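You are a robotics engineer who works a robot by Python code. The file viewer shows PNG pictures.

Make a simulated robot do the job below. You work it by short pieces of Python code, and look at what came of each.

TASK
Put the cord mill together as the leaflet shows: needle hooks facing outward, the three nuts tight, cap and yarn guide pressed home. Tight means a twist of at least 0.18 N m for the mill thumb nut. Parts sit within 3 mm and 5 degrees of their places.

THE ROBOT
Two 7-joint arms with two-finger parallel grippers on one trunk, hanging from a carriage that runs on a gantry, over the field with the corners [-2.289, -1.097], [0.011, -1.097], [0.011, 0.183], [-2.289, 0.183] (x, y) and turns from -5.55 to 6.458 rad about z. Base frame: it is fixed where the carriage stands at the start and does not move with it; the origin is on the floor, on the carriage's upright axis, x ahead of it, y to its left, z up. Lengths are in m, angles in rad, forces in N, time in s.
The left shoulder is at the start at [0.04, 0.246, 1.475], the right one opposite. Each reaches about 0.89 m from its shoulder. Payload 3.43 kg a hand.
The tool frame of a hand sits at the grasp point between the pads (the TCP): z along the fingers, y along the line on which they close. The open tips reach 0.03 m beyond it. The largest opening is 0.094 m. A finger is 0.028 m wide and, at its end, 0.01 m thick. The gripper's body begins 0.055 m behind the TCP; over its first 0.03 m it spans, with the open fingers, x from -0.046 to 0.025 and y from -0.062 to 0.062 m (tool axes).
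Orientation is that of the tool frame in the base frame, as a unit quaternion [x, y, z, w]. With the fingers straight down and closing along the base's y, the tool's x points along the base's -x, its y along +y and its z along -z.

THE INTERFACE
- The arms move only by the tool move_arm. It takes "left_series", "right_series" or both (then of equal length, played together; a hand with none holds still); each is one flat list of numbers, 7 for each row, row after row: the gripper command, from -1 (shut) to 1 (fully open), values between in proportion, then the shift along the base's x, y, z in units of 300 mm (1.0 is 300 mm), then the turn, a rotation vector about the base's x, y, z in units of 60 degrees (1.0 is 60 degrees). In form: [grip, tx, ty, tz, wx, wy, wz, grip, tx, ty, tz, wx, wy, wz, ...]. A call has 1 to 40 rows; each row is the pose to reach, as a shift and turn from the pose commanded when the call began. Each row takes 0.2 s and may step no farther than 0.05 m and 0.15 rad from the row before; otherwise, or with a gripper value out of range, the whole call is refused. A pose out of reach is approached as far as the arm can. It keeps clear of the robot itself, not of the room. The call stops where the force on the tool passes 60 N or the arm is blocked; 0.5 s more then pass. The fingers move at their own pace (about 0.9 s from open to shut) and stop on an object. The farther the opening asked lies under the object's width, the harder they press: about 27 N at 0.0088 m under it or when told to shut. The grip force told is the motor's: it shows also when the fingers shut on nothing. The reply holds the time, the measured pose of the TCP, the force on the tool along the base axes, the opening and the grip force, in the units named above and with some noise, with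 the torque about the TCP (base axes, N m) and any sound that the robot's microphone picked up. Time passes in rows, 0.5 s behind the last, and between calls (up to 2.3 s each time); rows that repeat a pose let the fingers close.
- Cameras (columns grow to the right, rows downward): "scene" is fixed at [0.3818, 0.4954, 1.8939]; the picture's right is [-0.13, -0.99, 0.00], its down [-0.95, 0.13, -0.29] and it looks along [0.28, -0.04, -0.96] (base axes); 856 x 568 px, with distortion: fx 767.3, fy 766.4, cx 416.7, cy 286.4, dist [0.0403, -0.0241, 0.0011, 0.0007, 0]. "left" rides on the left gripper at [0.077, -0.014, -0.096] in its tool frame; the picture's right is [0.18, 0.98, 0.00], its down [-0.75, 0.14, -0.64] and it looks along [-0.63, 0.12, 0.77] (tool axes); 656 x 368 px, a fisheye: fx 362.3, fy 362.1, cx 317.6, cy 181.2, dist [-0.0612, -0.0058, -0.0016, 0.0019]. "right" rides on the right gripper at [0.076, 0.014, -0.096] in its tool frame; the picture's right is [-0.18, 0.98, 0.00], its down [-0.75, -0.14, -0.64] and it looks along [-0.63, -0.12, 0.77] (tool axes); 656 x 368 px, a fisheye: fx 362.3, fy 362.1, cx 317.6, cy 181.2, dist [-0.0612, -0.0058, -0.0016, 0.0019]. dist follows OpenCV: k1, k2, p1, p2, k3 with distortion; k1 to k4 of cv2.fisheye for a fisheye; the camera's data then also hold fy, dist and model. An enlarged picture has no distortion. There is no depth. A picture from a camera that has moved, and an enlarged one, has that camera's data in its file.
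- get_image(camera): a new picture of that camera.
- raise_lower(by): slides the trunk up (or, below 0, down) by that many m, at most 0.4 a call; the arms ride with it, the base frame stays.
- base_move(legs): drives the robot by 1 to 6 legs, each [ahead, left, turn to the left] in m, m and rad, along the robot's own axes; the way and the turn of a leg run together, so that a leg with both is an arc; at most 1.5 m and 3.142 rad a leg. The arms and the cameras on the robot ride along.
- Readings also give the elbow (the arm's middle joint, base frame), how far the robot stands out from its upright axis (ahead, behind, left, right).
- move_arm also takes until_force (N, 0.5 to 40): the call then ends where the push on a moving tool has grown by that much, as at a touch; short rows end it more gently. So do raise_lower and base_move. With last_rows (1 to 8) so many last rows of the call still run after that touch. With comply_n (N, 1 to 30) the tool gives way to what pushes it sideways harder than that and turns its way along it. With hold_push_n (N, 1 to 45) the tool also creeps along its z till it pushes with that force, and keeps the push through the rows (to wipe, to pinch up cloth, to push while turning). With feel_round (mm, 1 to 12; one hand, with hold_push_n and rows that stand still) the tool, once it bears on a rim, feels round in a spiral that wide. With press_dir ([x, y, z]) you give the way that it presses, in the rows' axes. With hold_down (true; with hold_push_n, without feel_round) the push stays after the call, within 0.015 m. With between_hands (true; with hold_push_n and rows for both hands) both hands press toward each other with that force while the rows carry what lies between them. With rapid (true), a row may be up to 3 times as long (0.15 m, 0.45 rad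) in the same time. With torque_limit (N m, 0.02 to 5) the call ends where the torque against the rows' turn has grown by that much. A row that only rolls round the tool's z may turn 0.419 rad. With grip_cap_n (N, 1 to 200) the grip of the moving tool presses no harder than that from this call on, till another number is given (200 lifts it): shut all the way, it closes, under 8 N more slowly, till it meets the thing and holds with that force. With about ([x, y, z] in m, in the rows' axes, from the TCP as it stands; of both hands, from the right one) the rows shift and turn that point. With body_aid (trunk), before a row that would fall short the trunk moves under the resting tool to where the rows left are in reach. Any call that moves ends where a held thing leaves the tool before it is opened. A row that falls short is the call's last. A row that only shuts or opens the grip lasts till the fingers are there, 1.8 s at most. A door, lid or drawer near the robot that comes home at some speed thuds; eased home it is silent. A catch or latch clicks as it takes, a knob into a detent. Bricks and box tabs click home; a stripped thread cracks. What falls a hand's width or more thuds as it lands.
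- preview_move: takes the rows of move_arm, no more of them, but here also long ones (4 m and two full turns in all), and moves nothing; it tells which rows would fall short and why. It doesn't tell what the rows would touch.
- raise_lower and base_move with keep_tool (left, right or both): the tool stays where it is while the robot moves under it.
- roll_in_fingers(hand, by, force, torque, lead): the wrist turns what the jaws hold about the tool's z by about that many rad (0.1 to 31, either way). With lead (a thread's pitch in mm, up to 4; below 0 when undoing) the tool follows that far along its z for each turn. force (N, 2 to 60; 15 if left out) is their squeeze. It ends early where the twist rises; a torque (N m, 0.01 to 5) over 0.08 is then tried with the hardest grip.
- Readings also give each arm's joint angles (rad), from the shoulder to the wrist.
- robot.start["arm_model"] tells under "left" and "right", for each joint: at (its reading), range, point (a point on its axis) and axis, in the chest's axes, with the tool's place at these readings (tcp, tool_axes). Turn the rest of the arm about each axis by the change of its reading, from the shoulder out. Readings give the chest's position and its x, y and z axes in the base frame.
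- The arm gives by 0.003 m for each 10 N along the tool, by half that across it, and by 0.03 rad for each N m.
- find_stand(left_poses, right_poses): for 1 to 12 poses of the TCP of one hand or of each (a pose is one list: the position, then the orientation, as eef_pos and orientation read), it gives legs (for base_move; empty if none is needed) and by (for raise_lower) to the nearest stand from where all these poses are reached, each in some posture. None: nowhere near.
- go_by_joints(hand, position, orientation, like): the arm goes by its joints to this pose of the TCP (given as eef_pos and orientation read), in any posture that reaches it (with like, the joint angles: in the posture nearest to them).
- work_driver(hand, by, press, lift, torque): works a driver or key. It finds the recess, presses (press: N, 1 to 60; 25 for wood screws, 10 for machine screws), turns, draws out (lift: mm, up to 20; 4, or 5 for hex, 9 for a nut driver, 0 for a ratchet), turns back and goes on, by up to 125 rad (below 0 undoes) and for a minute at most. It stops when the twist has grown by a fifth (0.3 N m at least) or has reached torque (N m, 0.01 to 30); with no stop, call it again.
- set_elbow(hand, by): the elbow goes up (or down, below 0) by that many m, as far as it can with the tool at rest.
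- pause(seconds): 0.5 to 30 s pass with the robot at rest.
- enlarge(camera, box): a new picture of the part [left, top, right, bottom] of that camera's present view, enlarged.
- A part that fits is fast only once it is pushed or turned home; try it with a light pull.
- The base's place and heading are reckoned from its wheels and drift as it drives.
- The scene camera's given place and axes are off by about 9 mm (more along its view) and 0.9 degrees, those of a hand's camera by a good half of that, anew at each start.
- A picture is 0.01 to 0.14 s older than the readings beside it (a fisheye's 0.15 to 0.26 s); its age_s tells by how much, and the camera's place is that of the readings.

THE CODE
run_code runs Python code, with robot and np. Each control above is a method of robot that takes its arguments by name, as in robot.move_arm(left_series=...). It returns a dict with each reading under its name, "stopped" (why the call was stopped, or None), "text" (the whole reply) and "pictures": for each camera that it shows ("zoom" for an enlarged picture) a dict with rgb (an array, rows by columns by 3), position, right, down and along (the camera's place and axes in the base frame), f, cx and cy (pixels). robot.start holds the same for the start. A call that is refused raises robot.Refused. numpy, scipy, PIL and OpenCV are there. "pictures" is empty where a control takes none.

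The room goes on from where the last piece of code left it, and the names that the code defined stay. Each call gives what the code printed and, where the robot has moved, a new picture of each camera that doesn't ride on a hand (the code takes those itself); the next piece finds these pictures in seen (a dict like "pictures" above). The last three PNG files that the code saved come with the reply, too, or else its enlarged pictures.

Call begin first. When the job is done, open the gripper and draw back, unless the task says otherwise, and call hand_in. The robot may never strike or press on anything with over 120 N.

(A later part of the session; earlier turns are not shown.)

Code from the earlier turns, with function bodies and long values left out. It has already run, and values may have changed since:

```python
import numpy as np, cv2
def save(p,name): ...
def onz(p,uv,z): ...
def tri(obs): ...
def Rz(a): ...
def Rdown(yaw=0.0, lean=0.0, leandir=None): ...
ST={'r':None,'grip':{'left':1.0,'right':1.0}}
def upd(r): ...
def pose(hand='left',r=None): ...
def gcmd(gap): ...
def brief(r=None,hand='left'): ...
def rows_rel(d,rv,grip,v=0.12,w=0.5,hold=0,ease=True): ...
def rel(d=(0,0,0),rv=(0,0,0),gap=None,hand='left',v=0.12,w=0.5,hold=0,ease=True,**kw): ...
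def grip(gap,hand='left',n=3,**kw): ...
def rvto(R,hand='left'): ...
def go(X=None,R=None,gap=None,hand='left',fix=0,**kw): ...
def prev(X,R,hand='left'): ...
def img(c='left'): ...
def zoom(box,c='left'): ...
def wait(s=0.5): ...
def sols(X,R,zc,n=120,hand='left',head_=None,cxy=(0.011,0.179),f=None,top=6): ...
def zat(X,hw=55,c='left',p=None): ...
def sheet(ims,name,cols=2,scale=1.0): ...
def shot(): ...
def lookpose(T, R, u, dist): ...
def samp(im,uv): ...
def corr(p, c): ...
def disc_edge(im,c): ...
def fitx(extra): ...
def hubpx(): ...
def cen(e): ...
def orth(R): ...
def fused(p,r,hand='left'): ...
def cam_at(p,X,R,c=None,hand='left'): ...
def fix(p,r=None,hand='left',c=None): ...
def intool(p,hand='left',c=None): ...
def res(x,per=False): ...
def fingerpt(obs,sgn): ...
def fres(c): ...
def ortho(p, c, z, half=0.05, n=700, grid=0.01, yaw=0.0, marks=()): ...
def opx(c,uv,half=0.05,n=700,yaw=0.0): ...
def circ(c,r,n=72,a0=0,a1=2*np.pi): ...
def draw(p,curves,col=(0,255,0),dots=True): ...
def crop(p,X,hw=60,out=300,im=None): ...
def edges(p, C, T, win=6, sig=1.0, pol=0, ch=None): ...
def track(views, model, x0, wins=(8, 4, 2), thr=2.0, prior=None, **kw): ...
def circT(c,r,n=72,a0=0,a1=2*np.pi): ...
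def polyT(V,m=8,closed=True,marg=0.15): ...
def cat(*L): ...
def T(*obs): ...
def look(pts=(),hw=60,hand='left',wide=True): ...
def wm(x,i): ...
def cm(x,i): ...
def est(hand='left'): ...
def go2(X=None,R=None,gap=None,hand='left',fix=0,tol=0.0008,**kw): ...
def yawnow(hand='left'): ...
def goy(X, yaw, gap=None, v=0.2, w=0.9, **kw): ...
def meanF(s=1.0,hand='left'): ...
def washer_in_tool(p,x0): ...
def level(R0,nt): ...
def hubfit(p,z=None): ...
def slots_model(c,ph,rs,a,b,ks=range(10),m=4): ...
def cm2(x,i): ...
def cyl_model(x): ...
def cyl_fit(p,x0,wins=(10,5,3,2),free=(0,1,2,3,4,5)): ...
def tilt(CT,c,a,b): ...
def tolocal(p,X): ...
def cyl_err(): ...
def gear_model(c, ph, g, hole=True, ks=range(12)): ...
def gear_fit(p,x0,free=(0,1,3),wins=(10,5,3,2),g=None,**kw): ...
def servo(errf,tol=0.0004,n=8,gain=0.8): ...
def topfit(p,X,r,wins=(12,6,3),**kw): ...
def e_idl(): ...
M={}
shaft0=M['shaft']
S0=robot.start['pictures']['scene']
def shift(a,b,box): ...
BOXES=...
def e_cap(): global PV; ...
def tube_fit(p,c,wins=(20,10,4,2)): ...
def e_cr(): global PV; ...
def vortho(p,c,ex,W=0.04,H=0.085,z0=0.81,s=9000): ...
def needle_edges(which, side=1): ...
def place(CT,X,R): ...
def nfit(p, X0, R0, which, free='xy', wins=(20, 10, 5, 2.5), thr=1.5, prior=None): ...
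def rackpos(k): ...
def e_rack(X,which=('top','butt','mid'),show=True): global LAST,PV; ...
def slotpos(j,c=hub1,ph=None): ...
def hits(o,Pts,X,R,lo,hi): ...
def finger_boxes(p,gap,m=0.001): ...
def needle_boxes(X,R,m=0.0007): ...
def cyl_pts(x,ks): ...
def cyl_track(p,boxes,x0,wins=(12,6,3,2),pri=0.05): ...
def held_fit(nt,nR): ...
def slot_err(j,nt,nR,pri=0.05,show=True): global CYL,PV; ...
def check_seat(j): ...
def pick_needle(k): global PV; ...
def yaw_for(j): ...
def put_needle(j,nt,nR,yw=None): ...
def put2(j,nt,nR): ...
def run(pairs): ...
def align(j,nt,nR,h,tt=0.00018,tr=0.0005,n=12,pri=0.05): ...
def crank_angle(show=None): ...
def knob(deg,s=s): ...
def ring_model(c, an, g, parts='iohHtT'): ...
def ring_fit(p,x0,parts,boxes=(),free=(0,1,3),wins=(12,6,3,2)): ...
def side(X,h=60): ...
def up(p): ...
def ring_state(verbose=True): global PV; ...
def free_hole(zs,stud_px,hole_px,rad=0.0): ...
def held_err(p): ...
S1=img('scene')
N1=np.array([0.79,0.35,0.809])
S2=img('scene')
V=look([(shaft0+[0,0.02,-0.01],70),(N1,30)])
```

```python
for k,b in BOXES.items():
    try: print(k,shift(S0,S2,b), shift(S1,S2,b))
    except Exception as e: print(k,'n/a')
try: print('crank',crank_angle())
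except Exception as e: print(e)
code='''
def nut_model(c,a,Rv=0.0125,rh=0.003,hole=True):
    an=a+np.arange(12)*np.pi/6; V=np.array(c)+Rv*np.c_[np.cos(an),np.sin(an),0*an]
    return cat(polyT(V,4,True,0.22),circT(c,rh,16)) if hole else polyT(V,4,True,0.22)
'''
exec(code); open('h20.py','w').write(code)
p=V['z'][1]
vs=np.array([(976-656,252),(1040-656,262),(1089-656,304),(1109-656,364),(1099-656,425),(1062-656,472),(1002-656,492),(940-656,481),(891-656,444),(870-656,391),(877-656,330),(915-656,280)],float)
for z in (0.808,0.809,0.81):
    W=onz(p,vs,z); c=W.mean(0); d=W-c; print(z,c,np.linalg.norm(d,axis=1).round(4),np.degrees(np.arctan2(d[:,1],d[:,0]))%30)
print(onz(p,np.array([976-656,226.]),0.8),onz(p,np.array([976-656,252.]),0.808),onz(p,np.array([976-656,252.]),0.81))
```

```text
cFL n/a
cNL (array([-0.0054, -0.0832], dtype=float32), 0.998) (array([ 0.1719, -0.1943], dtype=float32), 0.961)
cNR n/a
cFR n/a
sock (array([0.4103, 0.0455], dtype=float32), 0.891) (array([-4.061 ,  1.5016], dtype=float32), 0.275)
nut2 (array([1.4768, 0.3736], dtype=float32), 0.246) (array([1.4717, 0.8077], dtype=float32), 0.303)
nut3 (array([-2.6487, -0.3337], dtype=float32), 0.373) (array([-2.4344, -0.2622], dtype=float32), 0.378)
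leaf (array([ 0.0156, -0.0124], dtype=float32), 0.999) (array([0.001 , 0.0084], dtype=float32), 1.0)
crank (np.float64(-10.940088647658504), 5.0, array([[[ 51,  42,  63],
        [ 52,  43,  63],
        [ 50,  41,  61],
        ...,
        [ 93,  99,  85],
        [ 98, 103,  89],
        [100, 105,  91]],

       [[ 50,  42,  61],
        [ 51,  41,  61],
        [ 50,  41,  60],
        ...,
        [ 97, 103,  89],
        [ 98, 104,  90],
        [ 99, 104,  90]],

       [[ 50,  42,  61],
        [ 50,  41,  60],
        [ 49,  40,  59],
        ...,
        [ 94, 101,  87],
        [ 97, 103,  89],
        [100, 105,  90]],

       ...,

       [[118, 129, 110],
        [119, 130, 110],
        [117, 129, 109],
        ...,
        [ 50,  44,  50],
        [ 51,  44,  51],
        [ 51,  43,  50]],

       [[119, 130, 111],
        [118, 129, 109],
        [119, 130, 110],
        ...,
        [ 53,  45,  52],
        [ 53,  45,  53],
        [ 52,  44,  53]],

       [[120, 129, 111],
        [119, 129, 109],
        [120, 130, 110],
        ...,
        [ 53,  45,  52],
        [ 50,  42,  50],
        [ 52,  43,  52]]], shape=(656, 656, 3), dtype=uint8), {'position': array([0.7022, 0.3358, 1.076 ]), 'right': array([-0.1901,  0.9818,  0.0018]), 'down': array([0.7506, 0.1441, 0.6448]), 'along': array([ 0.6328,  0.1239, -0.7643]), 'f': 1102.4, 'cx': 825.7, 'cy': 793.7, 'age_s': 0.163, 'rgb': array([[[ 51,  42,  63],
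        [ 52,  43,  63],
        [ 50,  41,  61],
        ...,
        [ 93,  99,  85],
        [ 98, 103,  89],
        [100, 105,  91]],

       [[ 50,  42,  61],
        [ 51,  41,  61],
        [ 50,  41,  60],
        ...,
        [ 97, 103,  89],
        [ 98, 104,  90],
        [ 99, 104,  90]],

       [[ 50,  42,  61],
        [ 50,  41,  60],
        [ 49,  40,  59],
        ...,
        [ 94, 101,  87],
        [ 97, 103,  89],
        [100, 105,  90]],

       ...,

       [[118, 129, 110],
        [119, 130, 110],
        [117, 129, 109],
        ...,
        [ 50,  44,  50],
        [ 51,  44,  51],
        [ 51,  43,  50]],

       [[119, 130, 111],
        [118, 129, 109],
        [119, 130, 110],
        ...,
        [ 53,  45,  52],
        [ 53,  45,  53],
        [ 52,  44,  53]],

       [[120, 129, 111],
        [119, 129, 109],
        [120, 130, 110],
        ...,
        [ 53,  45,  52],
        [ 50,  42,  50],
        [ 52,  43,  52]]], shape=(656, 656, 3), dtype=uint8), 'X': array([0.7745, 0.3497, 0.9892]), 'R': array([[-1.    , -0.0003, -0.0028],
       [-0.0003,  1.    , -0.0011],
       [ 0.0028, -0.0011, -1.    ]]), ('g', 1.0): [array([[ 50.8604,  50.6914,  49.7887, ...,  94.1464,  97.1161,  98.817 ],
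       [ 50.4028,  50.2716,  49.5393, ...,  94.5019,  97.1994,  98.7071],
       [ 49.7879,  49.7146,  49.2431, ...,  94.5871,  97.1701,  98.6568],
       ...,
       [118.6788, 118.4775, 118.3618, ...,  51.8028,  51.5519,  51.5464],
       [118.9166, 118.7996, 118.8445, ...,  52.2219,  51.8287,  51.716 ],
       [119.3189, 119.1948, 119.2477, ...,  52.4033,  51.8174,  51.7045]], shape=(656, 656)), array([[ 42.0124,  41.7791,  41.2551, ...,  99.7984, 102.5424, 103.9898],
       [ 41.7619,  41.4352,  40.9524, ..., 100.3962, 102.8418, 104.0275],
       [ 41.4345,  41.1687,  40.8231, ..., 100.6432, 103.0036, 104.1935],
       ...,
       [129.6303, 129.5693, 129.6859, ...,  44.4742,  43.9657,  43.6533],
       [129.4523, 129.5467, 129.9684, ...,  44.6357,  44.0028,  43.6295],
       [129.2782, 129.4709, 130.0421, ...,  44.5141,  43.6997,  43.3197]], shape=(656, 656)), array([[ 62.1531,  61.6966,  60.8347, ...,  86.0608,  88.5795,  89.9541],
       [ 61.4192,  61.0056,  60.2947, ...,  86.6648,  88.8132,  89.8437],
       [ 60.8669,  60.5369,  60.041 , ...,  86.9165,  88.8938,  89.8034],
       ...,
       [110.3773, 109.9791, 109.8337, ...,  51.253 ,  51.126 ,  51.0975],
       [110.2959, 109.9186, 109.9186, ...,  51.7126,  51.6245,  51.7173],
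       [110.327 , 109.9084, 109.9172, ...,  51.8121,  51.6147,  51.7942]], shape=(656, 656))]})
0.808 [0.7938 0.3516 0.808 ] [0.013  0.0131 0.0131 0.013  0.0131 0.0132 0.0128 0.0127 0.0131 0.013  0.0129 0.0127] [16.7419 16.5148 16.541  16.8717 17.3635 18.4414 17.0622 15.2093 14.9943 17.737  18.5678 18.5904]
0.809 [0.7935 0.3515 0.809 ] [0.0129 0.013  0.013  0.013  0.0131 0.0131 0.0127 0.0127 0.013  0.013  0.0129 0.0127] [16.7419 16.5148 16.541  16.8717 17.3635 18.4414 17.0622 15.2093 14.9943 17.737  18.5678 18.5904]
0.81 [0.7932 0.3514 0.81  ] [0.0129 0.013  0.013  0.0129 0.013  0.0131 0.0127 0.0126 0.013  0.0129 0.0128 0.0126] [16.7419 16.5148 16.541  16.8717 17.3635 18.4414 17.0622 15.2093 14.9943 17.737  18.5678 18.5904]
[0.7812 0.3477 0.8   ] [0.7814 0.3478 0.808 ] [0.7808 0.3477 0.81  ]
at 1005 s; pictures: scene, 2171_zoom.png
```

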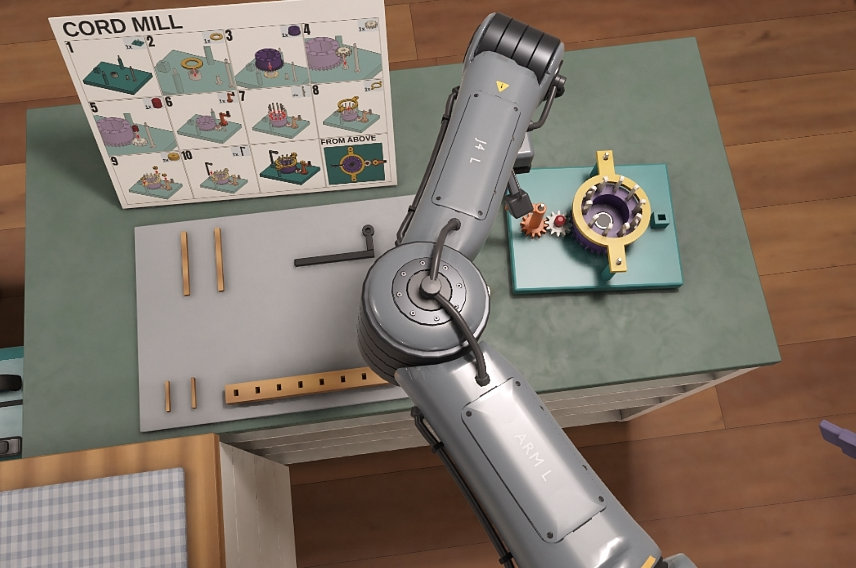

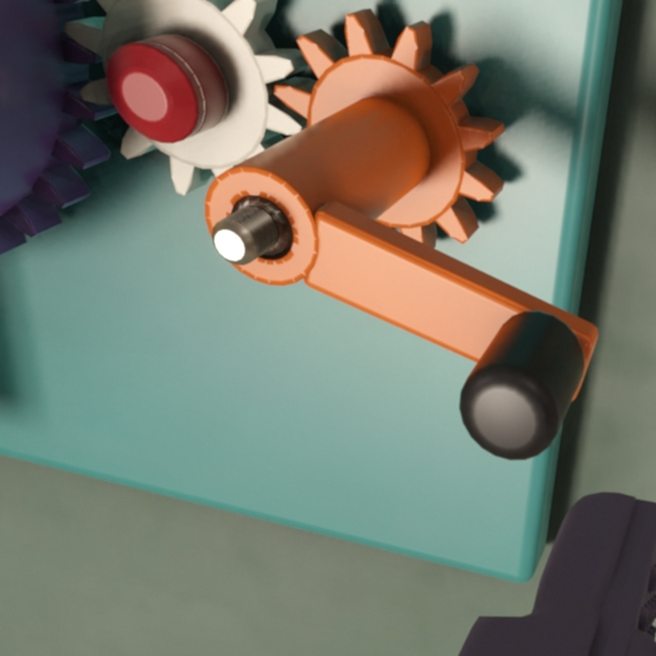

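```python
code='''
NT=0.009
def nut_fit(p,c,a=None,wins=(14,7,3,2),boxes=()):
    best=None
    for a0 in ([a] if a is not None else np.radians([0,7.5,15,22.5])):
        C,_=nut_model(c,a0,0.0129); vis=np.ones(len(C),bool)
        for b in boxes: vis&=~hits(p['position'],C,*b)
        def m(y,i):
            C,T=nut_model([y[0],y[1],c[2]],y[2],0.0129); return C[vis],T[vis]
        x,q=track([p],m,np.array([c[0],c[1],a0]),wins=wins,thr=1.5)
        if best is None or q[2]<best[1][2]: best=(x,q,m(x,0)[0])
    x,q,C=best
    return np.r_[x[:2],c[2]],x[2],q,C
def nut_blob(p,z):
    h=cv2.cvtColor(p['rgb'],cv2.COLOR_RGB2HSV); m=((h[...,0]>14)&(h[...,0]<32)&(h[...,1]>90)&(h[...,2]>120)).astype(np.uint8)
    cs=cv2.findContours(m,cv2.RETR_EXTERNAL,cv2.CHAIN_APPROX_NONE)[0]; c=max(cs,key=cv2.contourArea)[:,0].astype(float)
    W=onz(p,c,z); return (W.max(0)+W.min(0))/2,(W.max(0)-W.min(0))[:2]
'''
exec(code); open('h20.py','a').write(code)
r=goy([0.672,0.352,0.99],0.0,gap=0.036); 
r=rel([0,0,-0.085],v=0.08,until_force=None) if False else rel([0,0,-0.085],v=0.08)
print(brief())
N2=np.array([0.67,0.35,0.809])
V=look([(N2,55)]); p=V['z'][0]; c,s=nut_blob(p,0.809); print(c,s)
N2,a2,q,C=nut_fit(p,c); print(N2,np.degrees(a2),q)
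sheet([draw(p,[C]),V['w']],'a.png')
```

```text
t1008.1 X[0.6731 0.3539 0.9048] yaw0.1 z[-0.002 -0.    -1.   ] F[0.4, -0.4, -0.5] T[0.0, 0.03, 0.01] gap0.0361 gf0.1 q[ 1.05  1.56 -1.59  1.58 -1.03 -0.01  2.44] el[0.49 0.52 1.32] ch1.3374 | left joints allow a turn about the tool's z of: [5.411, -0.524] / stops so far: 2
[0.6731 0.3523 0.809 ] [0.0263 0.0263]
[0.6726 0.3523 0.809 ] 29.42238132736606 (48, 0.875, 0.41034614684879733)
at 1009 s; pictures: scene, a.png
```

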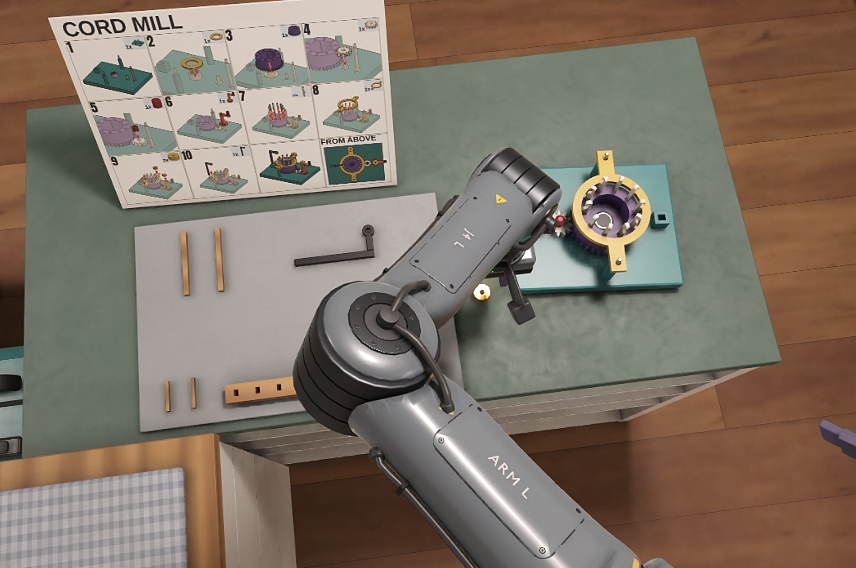

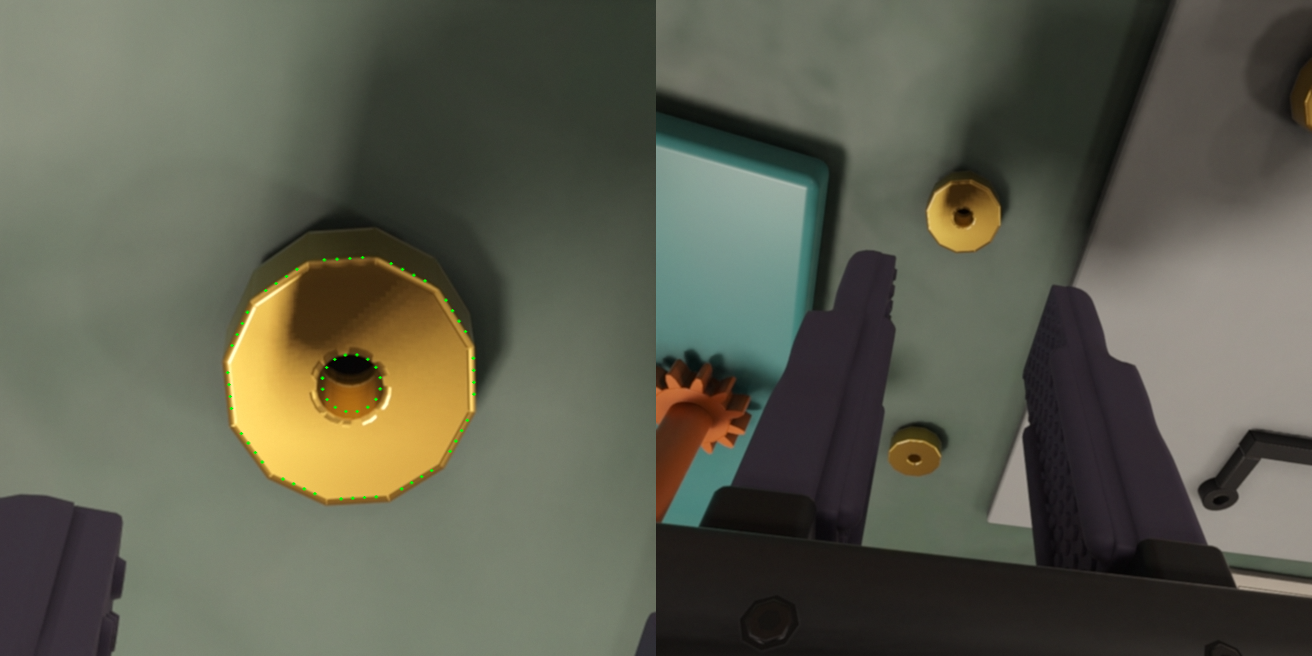

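```python
code='''
def nut_fit(p,c,a=None,wins=(14,7,3,2),boxes=(),Rv=0.0131):
    best=None; cam=np.array(p['position'])
    for a0 in ([a] if a is not None else np.radians([0,7.5,15,22.5])):
        C,T=nut_model(c,a0,Rv,hole=False); n=np.c_[T[:,1],-T[:,0],0*T[:,0]]; d=(cam-C); d[:,2]=0; d/=np.linalg.norm(d,axis=1)[:,None]
        vis=(n*d).sum(1)<0.35
        for b in boxes: vis&=~hits(p['position'],C,*b)
        def m(y,i):
            C,T=nut_model([y[0],y[1],c[2]],y[2],Rv,hole=False); return C[vis],T[vis]
        x,q=track([p],m,np.array([c[0],c[1],a0]),wins=wins,thr=1.5)
        if best is None or q[2]<best[1][2]: best=(x,q,m(x,0)[0])
    x,q,C=best
    return np.r_[x[:2],c[2]],x[2],q,C
def nut_err(gap,show=True):
    global NC,NA,PV
    V=look([(NC,48)],wide=False); p=V['z'][0]
    c,a,q,C=nut_fit(p,NC,NA,wins=(25,12,6,3),boxes=finger_boxes(p,gap)); PV=draw(p,[C])
    if q[1]>0.6: NC,NA=c,a
    on=p['X']+p['R'][:,2]*0.026; e=c-on; e[2]=0
    if show: print('  nut',c,'%.1f'%np.degrees(a),q,'err tool',(p['R'].T@e*1000).round(2),'tilt',p['R'][:2,2].round(3),'z %.4f'%p['X'][2])
    return e
'''
exec(code); open('h20.py','a').write(code)
for Rv in (0.0129,0.0131,0.0133): print(nut_fit(p,N2,a2,Rv=Rv)[:3])
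NC,NA=nut_fit(p,N2,a2)[:2]
yw=NA+np.pi/12-np.pi/2
while yw<-0.45: yw+=np.pi/6
print(np.degrees(yw))
r=go2([NC[0],NC[1],0.853],Rdown(yw),v=0.06,fix=1); print(brief())
print(servo(lambda: nut_err(0.036),tol=0.0004))
save(PV,'a.png')
```

```text
(array([0.6726, 0.3524, 0.809 ]), np.float64(0.5121015536698577), (23, 0.8695652173913043, 0.22123616084986922))
(array([0.6725, 0.3525, 0.809 ]), np.float64(0.5129869871752092), (20, 0.8, 0.18512832231198803))
(array([0.6722, 0.3524, 0.809 ]), np.float64(0.5178534621304448), (16, 1.0, 0.15988515651414537))
-15.608010689728825
t1010.4 X[0.6709 0.3537 0.8525] yaw-15.5 z[ 0.004 -0.001 -1.   ] F[-0.4, 0.0, -0.1] T[-0.02, 0.02, -0.02] gap0.0361 gf0.1 q[ 0.96  1.48 -1.64  1.49 -0.89 -0.01  2.15] el[0.5  0.49 1.3 ] ch1.3374 | left joints allow a turn about the tool's z of: [5.061, -0.873] / stops so far: 2
  nut [0.6716 0.3516 0.809 ] 30.0 (20, 0.6, 0.39378563381492315) err tool [ 0.33 -1.39 -0.  ] tilt [ 0.004 -0.   ] z 0.8527
  nut [0.6722 0.3519 0.809 ] 28.6 (20, 0.65, 0.5416732881416331) err tool [-1.07 -0.98  0.  ] tilt [0.003 0.001] z 0.8543
  nut [0.6713 0.3512 0.809 ] 29.7 (21, 0.5714285714285714, 0.36936076333059187) err tool [ 0.58 -0.06 -0.  ] tilt [ 0.003 -0.   ] z 0.8537
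  nut [0.6713 0.3512 0.809 ] 29.8 (22, 0.5454545454545454, 0.4410318652830486) err tool [ 0.53 -0.19 -0.  ] tilt [ 0.003 -0.   ] z 0.8537
  nut [0.6722 0.3519 0.809 ] 29.7 (23, 0.6956521739130435, 0.5825534864272952) err tool [-1.13  0.17  0.  ] tilt [0.003 0.   ] z 0.8546
  nut [0.6731 0.3511 0.809 ] 29.5 (21, 0.5714285714285714, 0.2577462222069271) err tool [ 0.21 -0.05 -0.  ] tilt [0.004 0.001] z 0.8542
True
at 1017 s; pictures: scene, a.png
```

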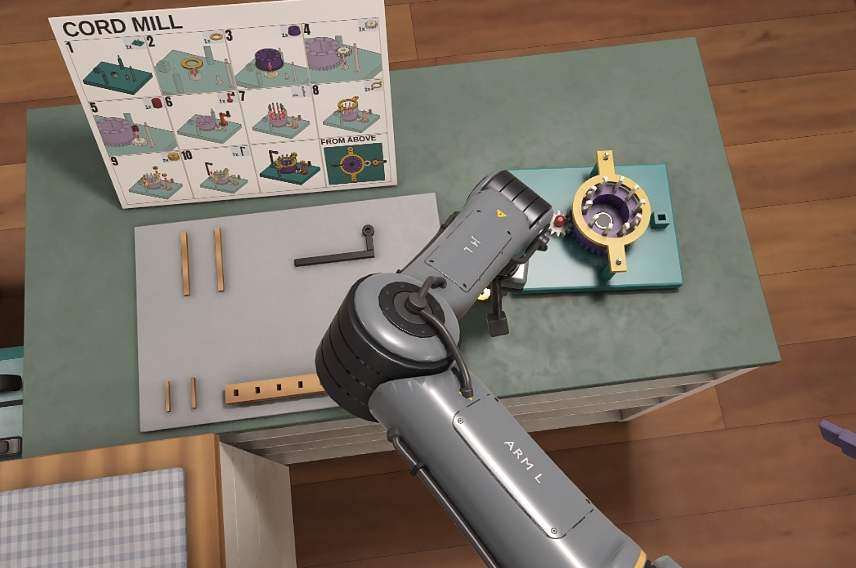

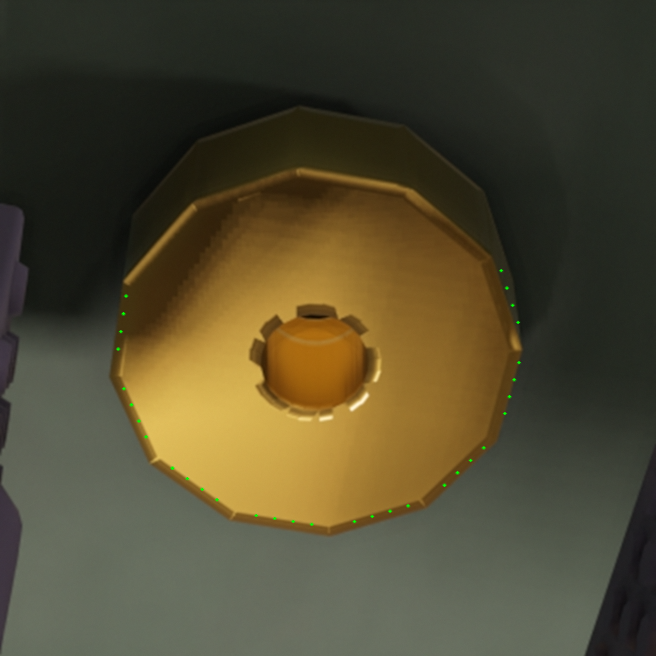

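```python
code='''
def yel(p,top=70):
    q={k:v for k,v in p.items() if isinstance(k,str)}; f=p['rgb'].astype(float); y=np.clip((f[...,0]-f[...,2]),0,top)*(250/top); q['rgb']=np.repeat(y[...,None],3,2).astype(np.uint8); return q
def nut_fit(p,c,a=None,wins=(14,7,3,2),boxes=(),Rv=0.013,free=False):
    best=None; py=yel(p)
    for a0 in ([a] if a is not None else np.radians([0,7.5,15,22.5])):
        C,T=nut_model(c,a0,Rv,hole=False); vis=np.ones(len(C),bool)
        for b in boxes: vis&=~hits(p['position'],C,*b)
        def m(y,i):
            C,T=nut_model([y[0],y[1],(y[3] if free else c[2])-0.0005],y[2],Rv,hole=False); return C[vis],T[vis]
        x,q=track([py],m,np.array([c[0],c[1],a0]+([c[2]] if free else [])),wins=wins,thr=3)
        if best is None or q[2]<best[1][2]: best=(x,q,m(x,0)[0])
    x,q,C=best
    return np.r_[x[:2],x[3] if free else c[2]],x[2],q,C
'''
exec(code); open('h20.py','a').write(code)
V=look([(NC,48)],wide=False); p=V['z'][0]
for fr in (False,True):
    c,a,q,C=nut_fit(p,NC,NA,wins=(25,12,6,3),free=fr); print(c,np.degrees(a),q,tolocal(p,c))
sheet([draw(p,[C]),draw(yel(p),[C])],'a.png')
```

```text
[0.6734 0.3507 0.809 ] 29.704604212395306 (21, 0.5238095238095238, 0.9705653211173635) [-0.0001 -0.0004  0.0452]
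[0.6718 0.3509 0.8126] 29.540149402906007 (48, 0.75, 0.4208690611075657) [ 0.0015 -0.0006  0.0415]
at 1017 s; pictures: scene, a.png
```

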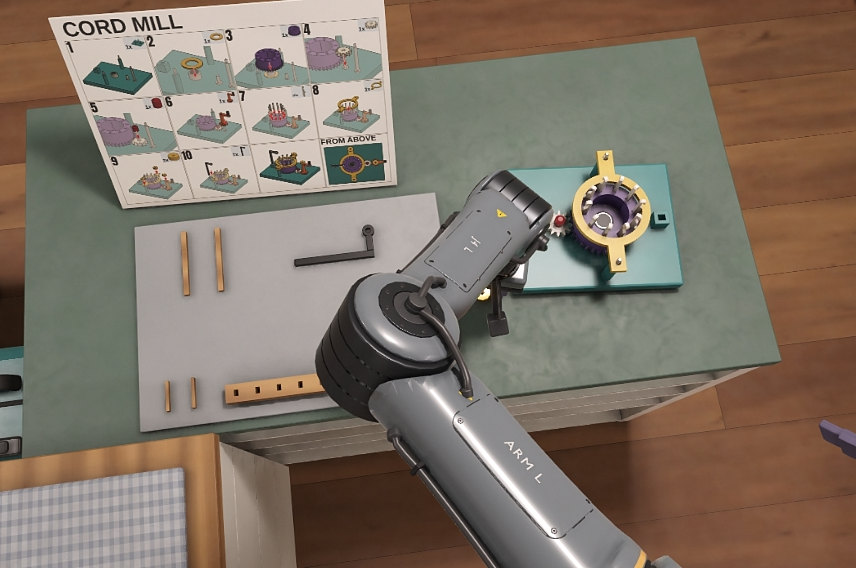

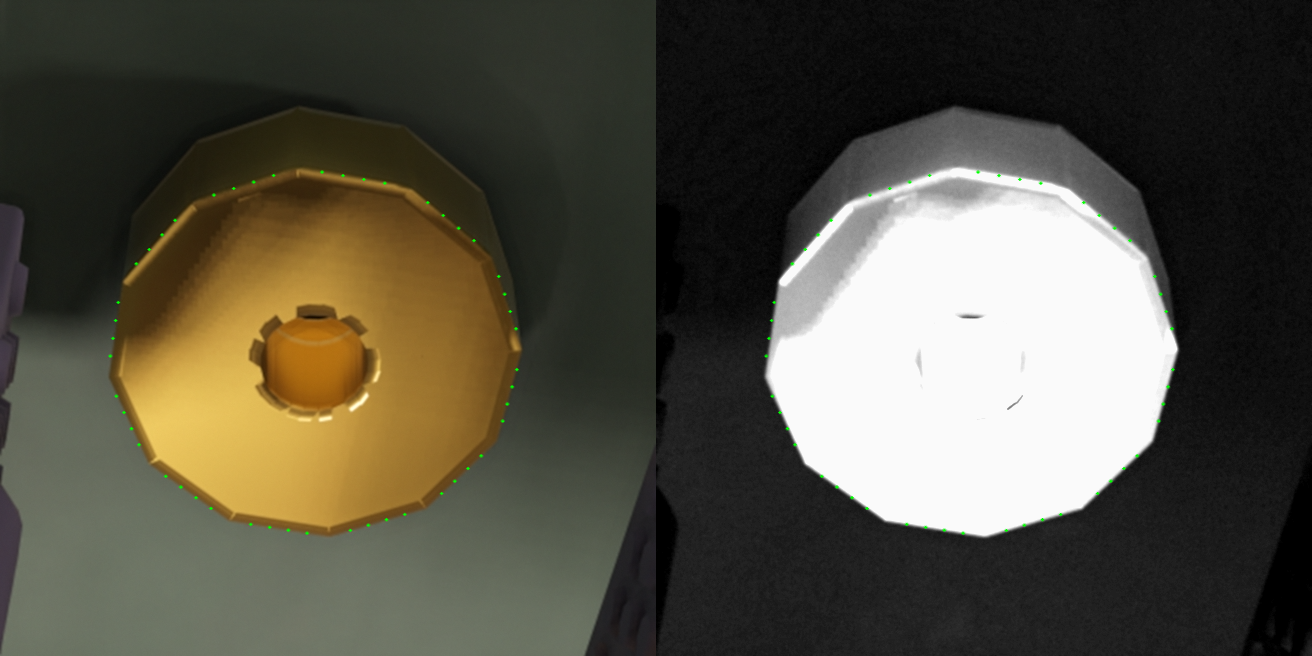

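```python
cam=np.array(p['position'])
C,T=nut_model(NC,NA,0.013,hole=False); n=np.c_[T[:,1],-T[:,0],0*T[:,0]]; d=(cam-C); d[:,2]=0; d/=np.linalg.norm(d,axis=1)[:,None]; near=(n*d).sum(1)>0.4
def m(y,i):
    if i==0: return nut_model([y[0],y[1],y[4]],y[2],y[3],hole=False)
    C,T=nut_model([y[0],y[1],0.8005],y[2],y[3],hole=False); return C[near],T[near]
x,q=track([yel(p),yel(p,35)],m,np.r_[0.6733,0.3511,NA,0.0133,0.8088],wins=(12,6,3),thr=2); print(x.round(5),q)
save(draw(p,[m(x,0)[0],m(x,1)[0]]),'a.png'); print(tolocal(p,np.r_[x[:2],x[4]]))
```

```text
[0.6734 0.3508 0.5143 0.0133 0.8093] (64, 0.890625, 0.3521691245559233)
[-0.0001 -0.0003  0.0449]
at 1017 s; pictures: a.png
```

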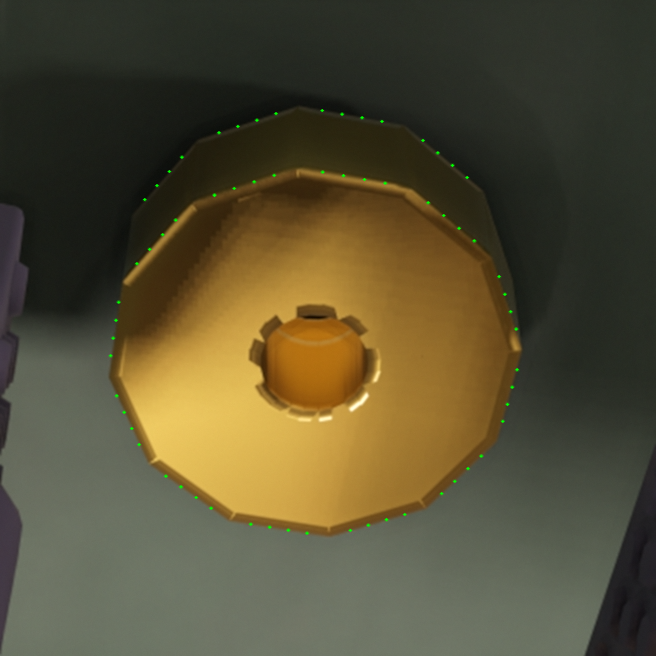

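```python
s=open('h20.py').read().replace('boxes=(),Rv=0.013,free=False','boxes=(),Rv=0.01335,free=False'); open('h20.py','w').write(s); exec(s)
NC=np.r_[x[:2],0.8098]; NA=x[2]
r=upd(robot.raise_lower(by=0.8325-est()[0][2],until_force=4)); print(brief())
e=nut_err(0.036); save(PV,'a.png')
```

```text
t1019.4 X[0.6716 0.3513 0.8328] yaw-15.5 z[ 0.004 -0.001 -1.   ] F[0.9, -0.6, -0.3] T[0.01, 0.0, -0.03] gap0.0361 gf0.0 q[ 1.01  1.48 -1.69  1.5  -0.89 -0.    2.16] el[0.51 0.5  1.28] ch1.3144 | stops so far: 2
  nut [0.6721 0.3507 0.8098] 30.7 (43, 0.5581395348837209, 0.8541356494638687) err tool [ 0.12 -0.24 -0.  ] tilt [0.002 0.   ] z 0.8330
at 1020 s; pictures: scene, a.png
```

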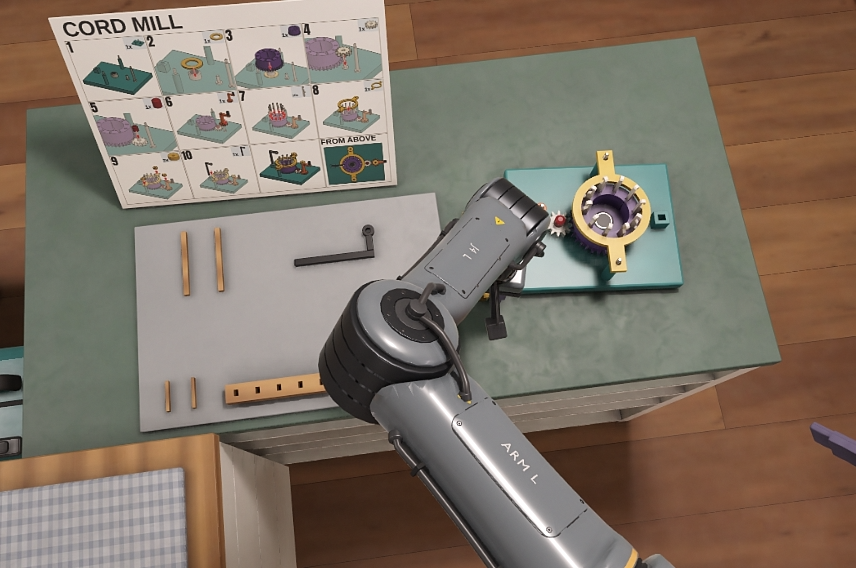

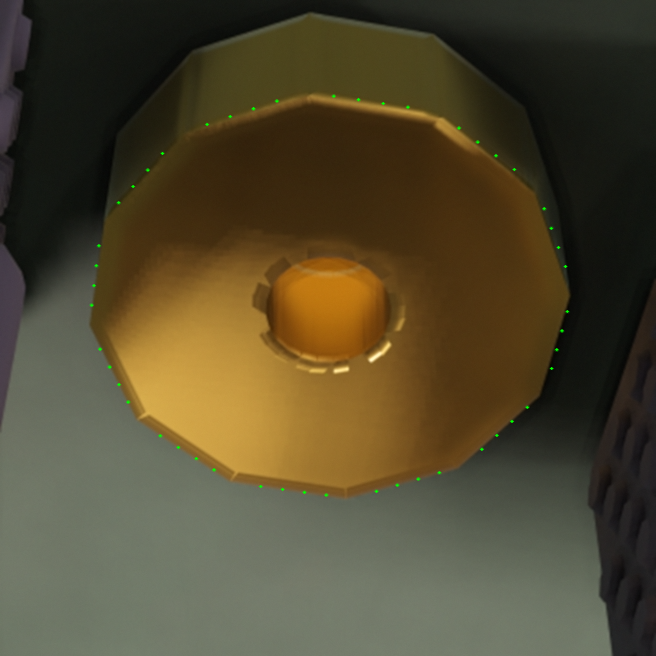

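```python
r=grip(0.029,n=2); r=grip(0.0,n=4); print(brief())
r=upd(robot.raise_lower(by=0.03)); print(brief())
code='''
def nut_held(nt0=(0,0,0.0232),a=None):
    X,R=est(); V=look([(X+R@np.array(nt0)+[0,0,-0.003],55)],wide=False); p=V['z'][0]
    ang=np.arctan2(p['R'][1,1],p['R'][0,1])+np.pi/12 if a is None else a
    c,a,q,C=nut_fit(p,p['X']+p['R']@np.array(nt0),ang,wins=(15,8,4),boxes=finger_boxes(p,ST['r']['left_finger_gap'],m=0.0005))
    return tolocal(p,c),q,draw(p,[C])
'''
exec(code); open('h20.py','a').write(code)
nt,q,im=nut_held(); print(nt,q); save(im,'a.png')
```

```text
t1022.1 X[0.6713 0.3514 0.8324] yaw-15.5 z[ 0.004 -0.001 -1.   ] F[0.4, 0.2, -1.1] T[0.0, -0.01, -0.02] gap0.0239 gf27.3 q[ 1.01  1.48 -1.69  1.5  -0.89 -0.    2.16] el[0.51 0.5  1.28] ch1.3144 | left joints allow a turn about the tool's z of: [5.061, -0.873] / stops so far: 2
t1023.2 X[0.672  0.3525 0.863 ] yaw-15.6 z[ 0.004 -0.001 -1.   ] F[0.5, -1.1, -0.5] T[0.01, -0.02, 0.01] gap0.0239 gf26.5 q[ 1.    1.48 -1.68  1.5  -0.9  -0.    2.16] el[0.5  0.5  1.31] ch1.3436 | stops so far: 2
[-0.0001  0.      0.0232] (24, 0.5833333333333334, 0.699192538080815)
at 1024 s; pictures: scene, a.png
```

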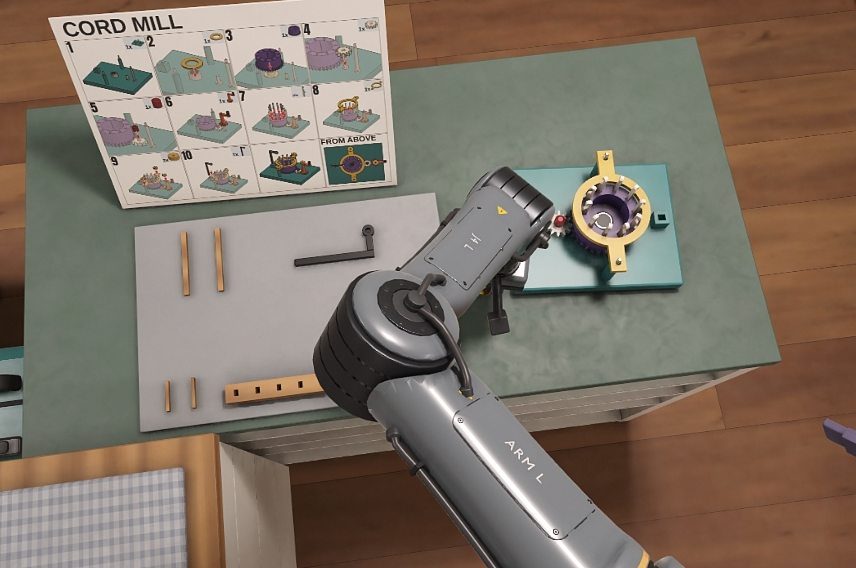

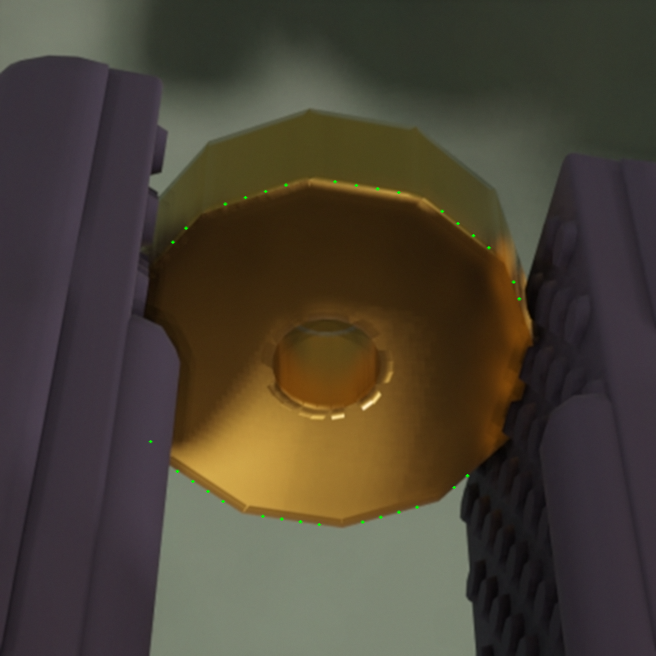

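```python
code='''
def stud_err(key,nt,show=True):
    global PV,STUD
    V=look([(STUD+[0,0,-0.003],25)],wide=False); p=V['z'][0]
    c,q=topfit(p,STUD,0.002,wins=(20,10,5,3)); PV=draw(p,[circT(c,0.002,24)[0]])
    if q[1]>0.7: STUD=c
    b=p['X']+p['R']@(nt+[0,0,0.01]); e=c-b; h=-e[2]; e[2]=0
    if show: print('  stud',c,q,'err',(e*1000).round(2),'above %.4f'%h,'tilt',p['R'][:2,2].round(3))
    return e
'''
exec(code); open('h20.py','a').write(code)
r=rel([0,0,0.995-est()[0][2]],v=0.12)
STUD=M['postN'].copy()
r=goy([STUD[0],STUD[1],0.995],-1.6); print(brief())
r=go2([STUD[0],STUD[1],0.967],Rdown(-1.6),v=0.05,fix=2); print(brief())
e=stud_err('postN',nt); V=look(); sheet([PV,V['w']],'a.png')
```

```text
t1028.5 X[0.6687 0.1678 0.9933] yaw-91.6 z[-0.003  0.    -1.   ] F[0.3, 0.3, -1.6] T[-0.01, 0.02, -0.02] gap0.0239 gf27.3 q[ 1.33  1.24 -1.53  1.58 -1.39 -0.08  1.15] el[0.54 0.42 1.31] ch1.3462 | left joints allow a turn about the tool's z of: [4.189, -1.745] / stops so far: 2
t1030.4 X[0.6702 0.1671 0.9675] yaw-91.5 z[ 0.008 -0.    -1.   ] F[0.3, -0.6, -0.8] T[0.0, 0.03, 0.03] gap0.0239 gf26.7 q[ 1.28  1.22 -1.54  1.56 -1.33 -0.1   1.14] el[0.54 0.42 1.3 ] ch1.3462 | left joints allow a turn about the tool's z of: [4.189, -1.92] / stops so far: 2
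  stud [0.6693 0.1671 0.8981] (21, 0.5238095238095238, 0.9355686639275766) err [-1.31  0.21  0.  ] above 0.0365 tilt [0.007 0.   ]
at 1031 s; pictures: scene, a.png
```

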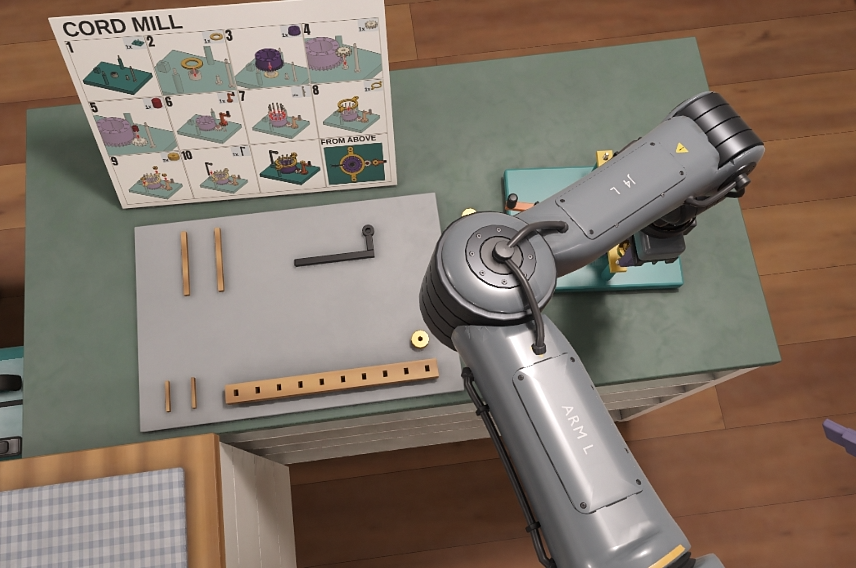

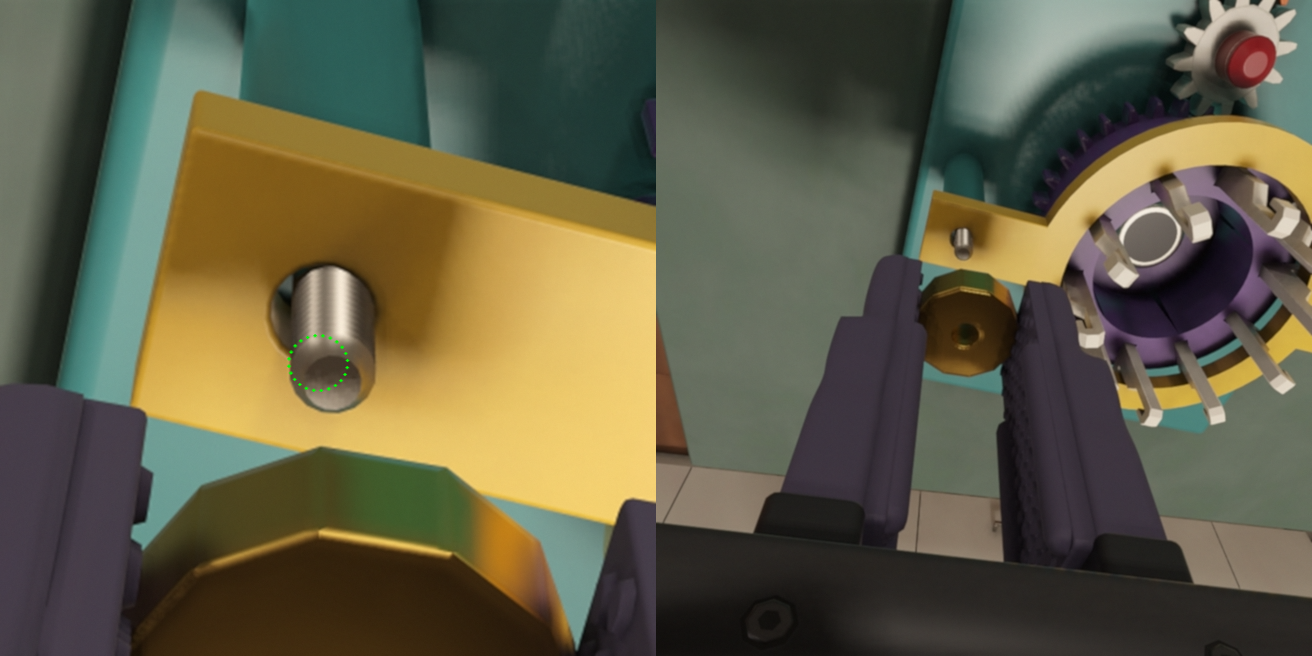

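```python
code='''
def stud_sil(c,cam,L=0.007):
    d=np.array(c)-cam; a=np.arctan2(d[1],d[0]); t=np.array([-np.sin(a),np.cos(a),0]); c1=np.array(c)+[0,0,-0.001]
    return cat(circT(c1,0.003,20,a-1.35,a+1.5),polyT([c1+t*0.0029,c1+t*0.0029-[0,0,L]],6,False,0.05),polyT([c1-t*0.0029,c1-t*0.0029-[0,0,L]],6,False,0.05))
def stud_err(nt,show=True,top=130):
    global PV,STUD
    V=look([(STUD+[0,0,-0.003],25)],wide=False); p=V['z'][0]; cam=np.array(p['position'])
    x,q=track([yel(p,top)],lambda y,i:stud_sil([y[0],y[1],STUD[2]],cam),STUD[:2],wins=(30,15,8,4),thr=3)
    c=np.r_[x,STUD[2]]; PV=draw(p,[stud_sil(c,cam)[0],circT(c,0.002,24)[0]])
    if q[1]>0.6: STUD=c
    b=p['X']+p['R']@(nt+[0,0,0.01]); e=c-b; h=-e[2]; e[2]=0
    if show: print('  stud',c,q,'err',(e*1000).round(2),'above %.4f'%h,'tilt',p['R'][:2,2].round(3))
    return e
'''
exec(code); open('h20.py','a').write(code)
STUD=M['postN'].copy()
e=stud_err(nt); save(PV,'a.png')
```

```text
stud [0.6704 0.1661 0.8981] (31, 0.9032258064516129, 0.3530520495576287) err [-0.1 -0.6  0. ] above 0.0366 tilt [ 0.007 -0.   ]
at 1032 s; pictures: scene, a.png
```

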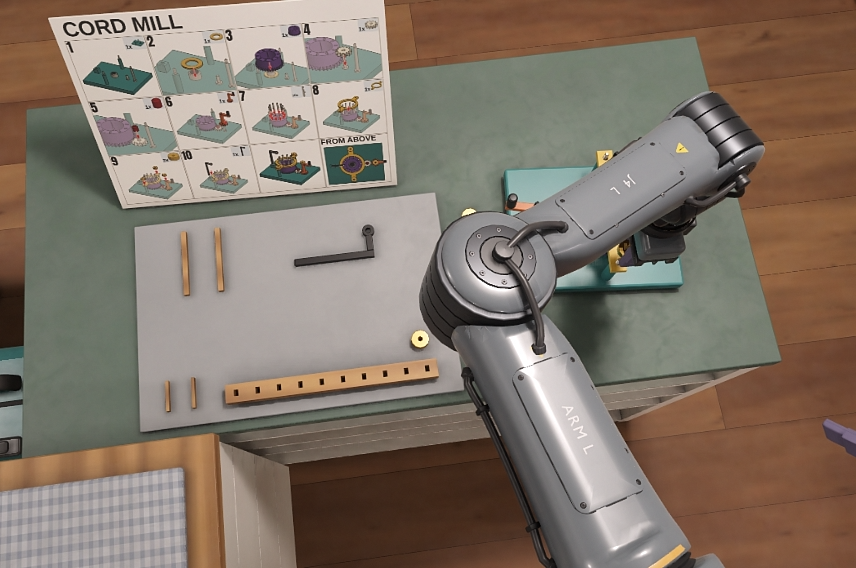

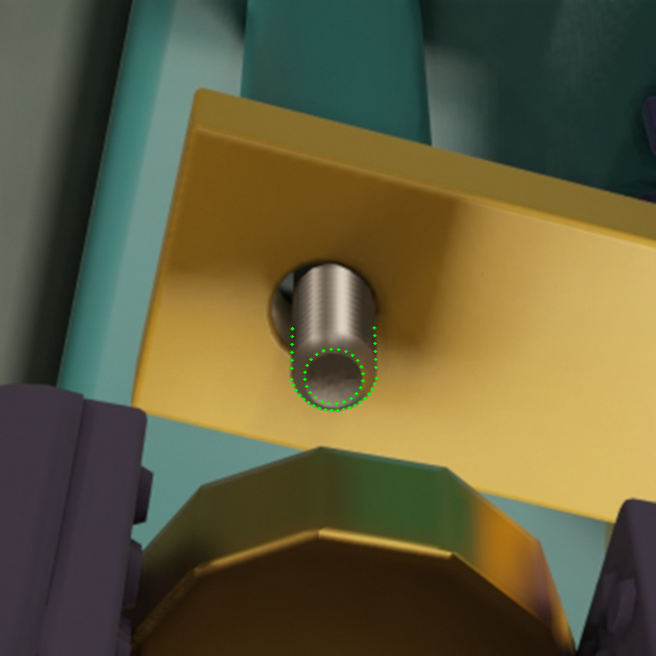

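```python
r=upd(robot.raise_lower(by=-0.031,until_force=4)); print(brief())
a=up(side(STUD,22))
r=upd(robot.raise_lower(by=-0.012,until_force=3)); print(brief()); X,R=est(); print(X,'nut bottom',X[2]-0.0332)
b=up(side(STUD,22)); sheet([a,b],'a.png')
```

```text
t1034.7 X[0.6697 0.1691 0.9379] yaw-91.6 z[ 0.006 -0.    -1.   ] F[-0.3, 0.2, 0.4] T[0.01, 0.0, 0.0] gap0.0239 gf27.5 q[ 1.32  1.22 -1.58  1.56 -1.32 -0.09  1.14] el[0.54 0.41 1.28] ch1.3139 | stops so far: 2
t1035.8 X[0.6705 0.1682 0.9317] yaw-91.5 z[ 0.008 -0.    -1.   ] F[0.3, 0.7, 0.5] T[-0.03, -0.01, 0.01] gap0.0235 gf26.7 q[ 1.3   1.22 -1.55  1.56 -1.33 -0.09  1.14] el[0.54 0.42 1.27] ch1.3069 STOP:the force on the tool changed by as much as was asked; the commanded pose is now the measured one | stops so far: 2 / stopped: the force on the tool changed by as much as was asked; the commanded pose is now the measured one
[0.67   0.1681 0.9318] nut bottom 0.8985825093972334
at 1036 s; pictures: scene, a.png
```

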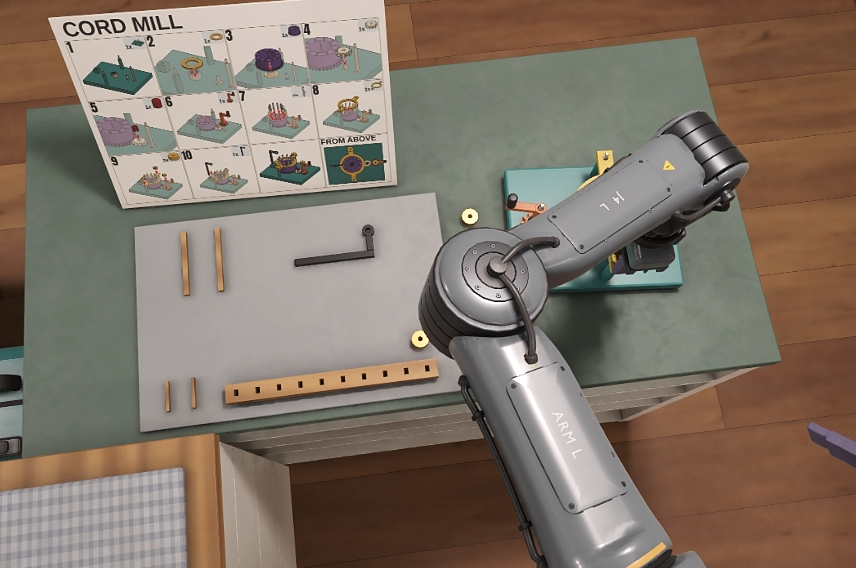

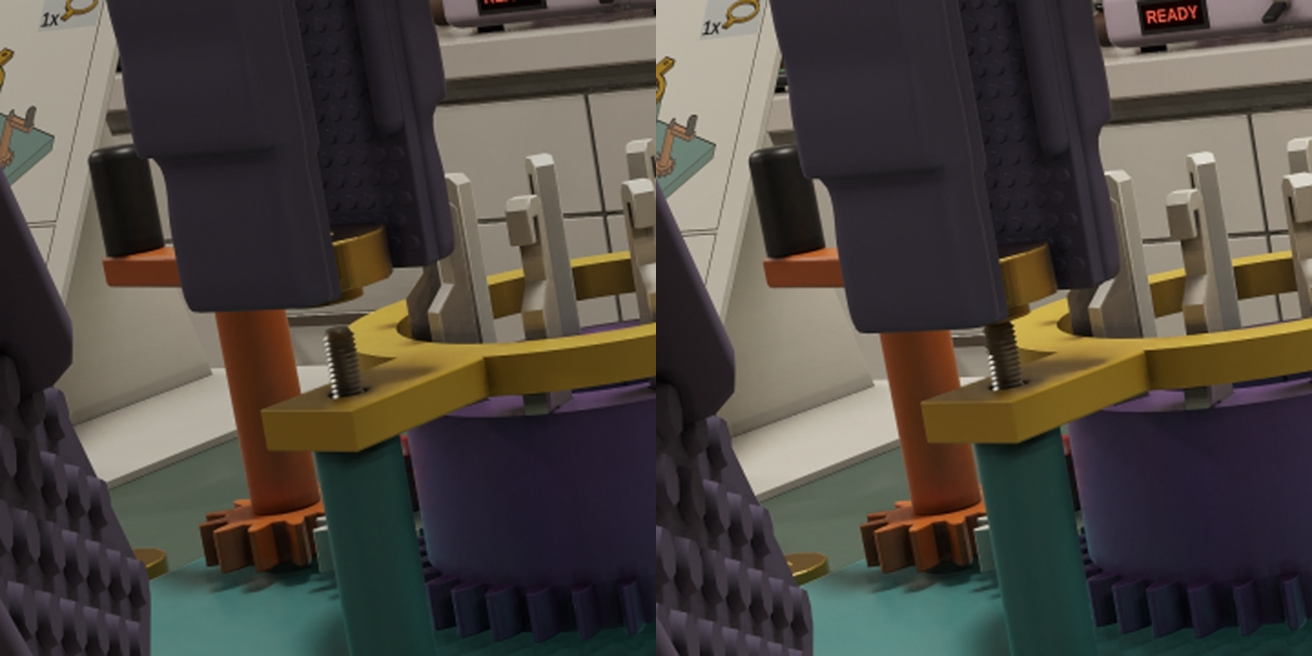

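```python
nt2,q,im=nut_held(); print(nt2,q)
V=look([(STUD+[0,0,-0.005],70)]); p=V['z'][0]
sheet([im,p],'a.png'); print(p['X'])
```

```text
[-0.0003  0.0002  0.0232] (30, 0.7666666666666667, 0.6572791641346172)
[0.6697 0.1681 0.9318]
at 1037 s; pictures: scene, a.png
```

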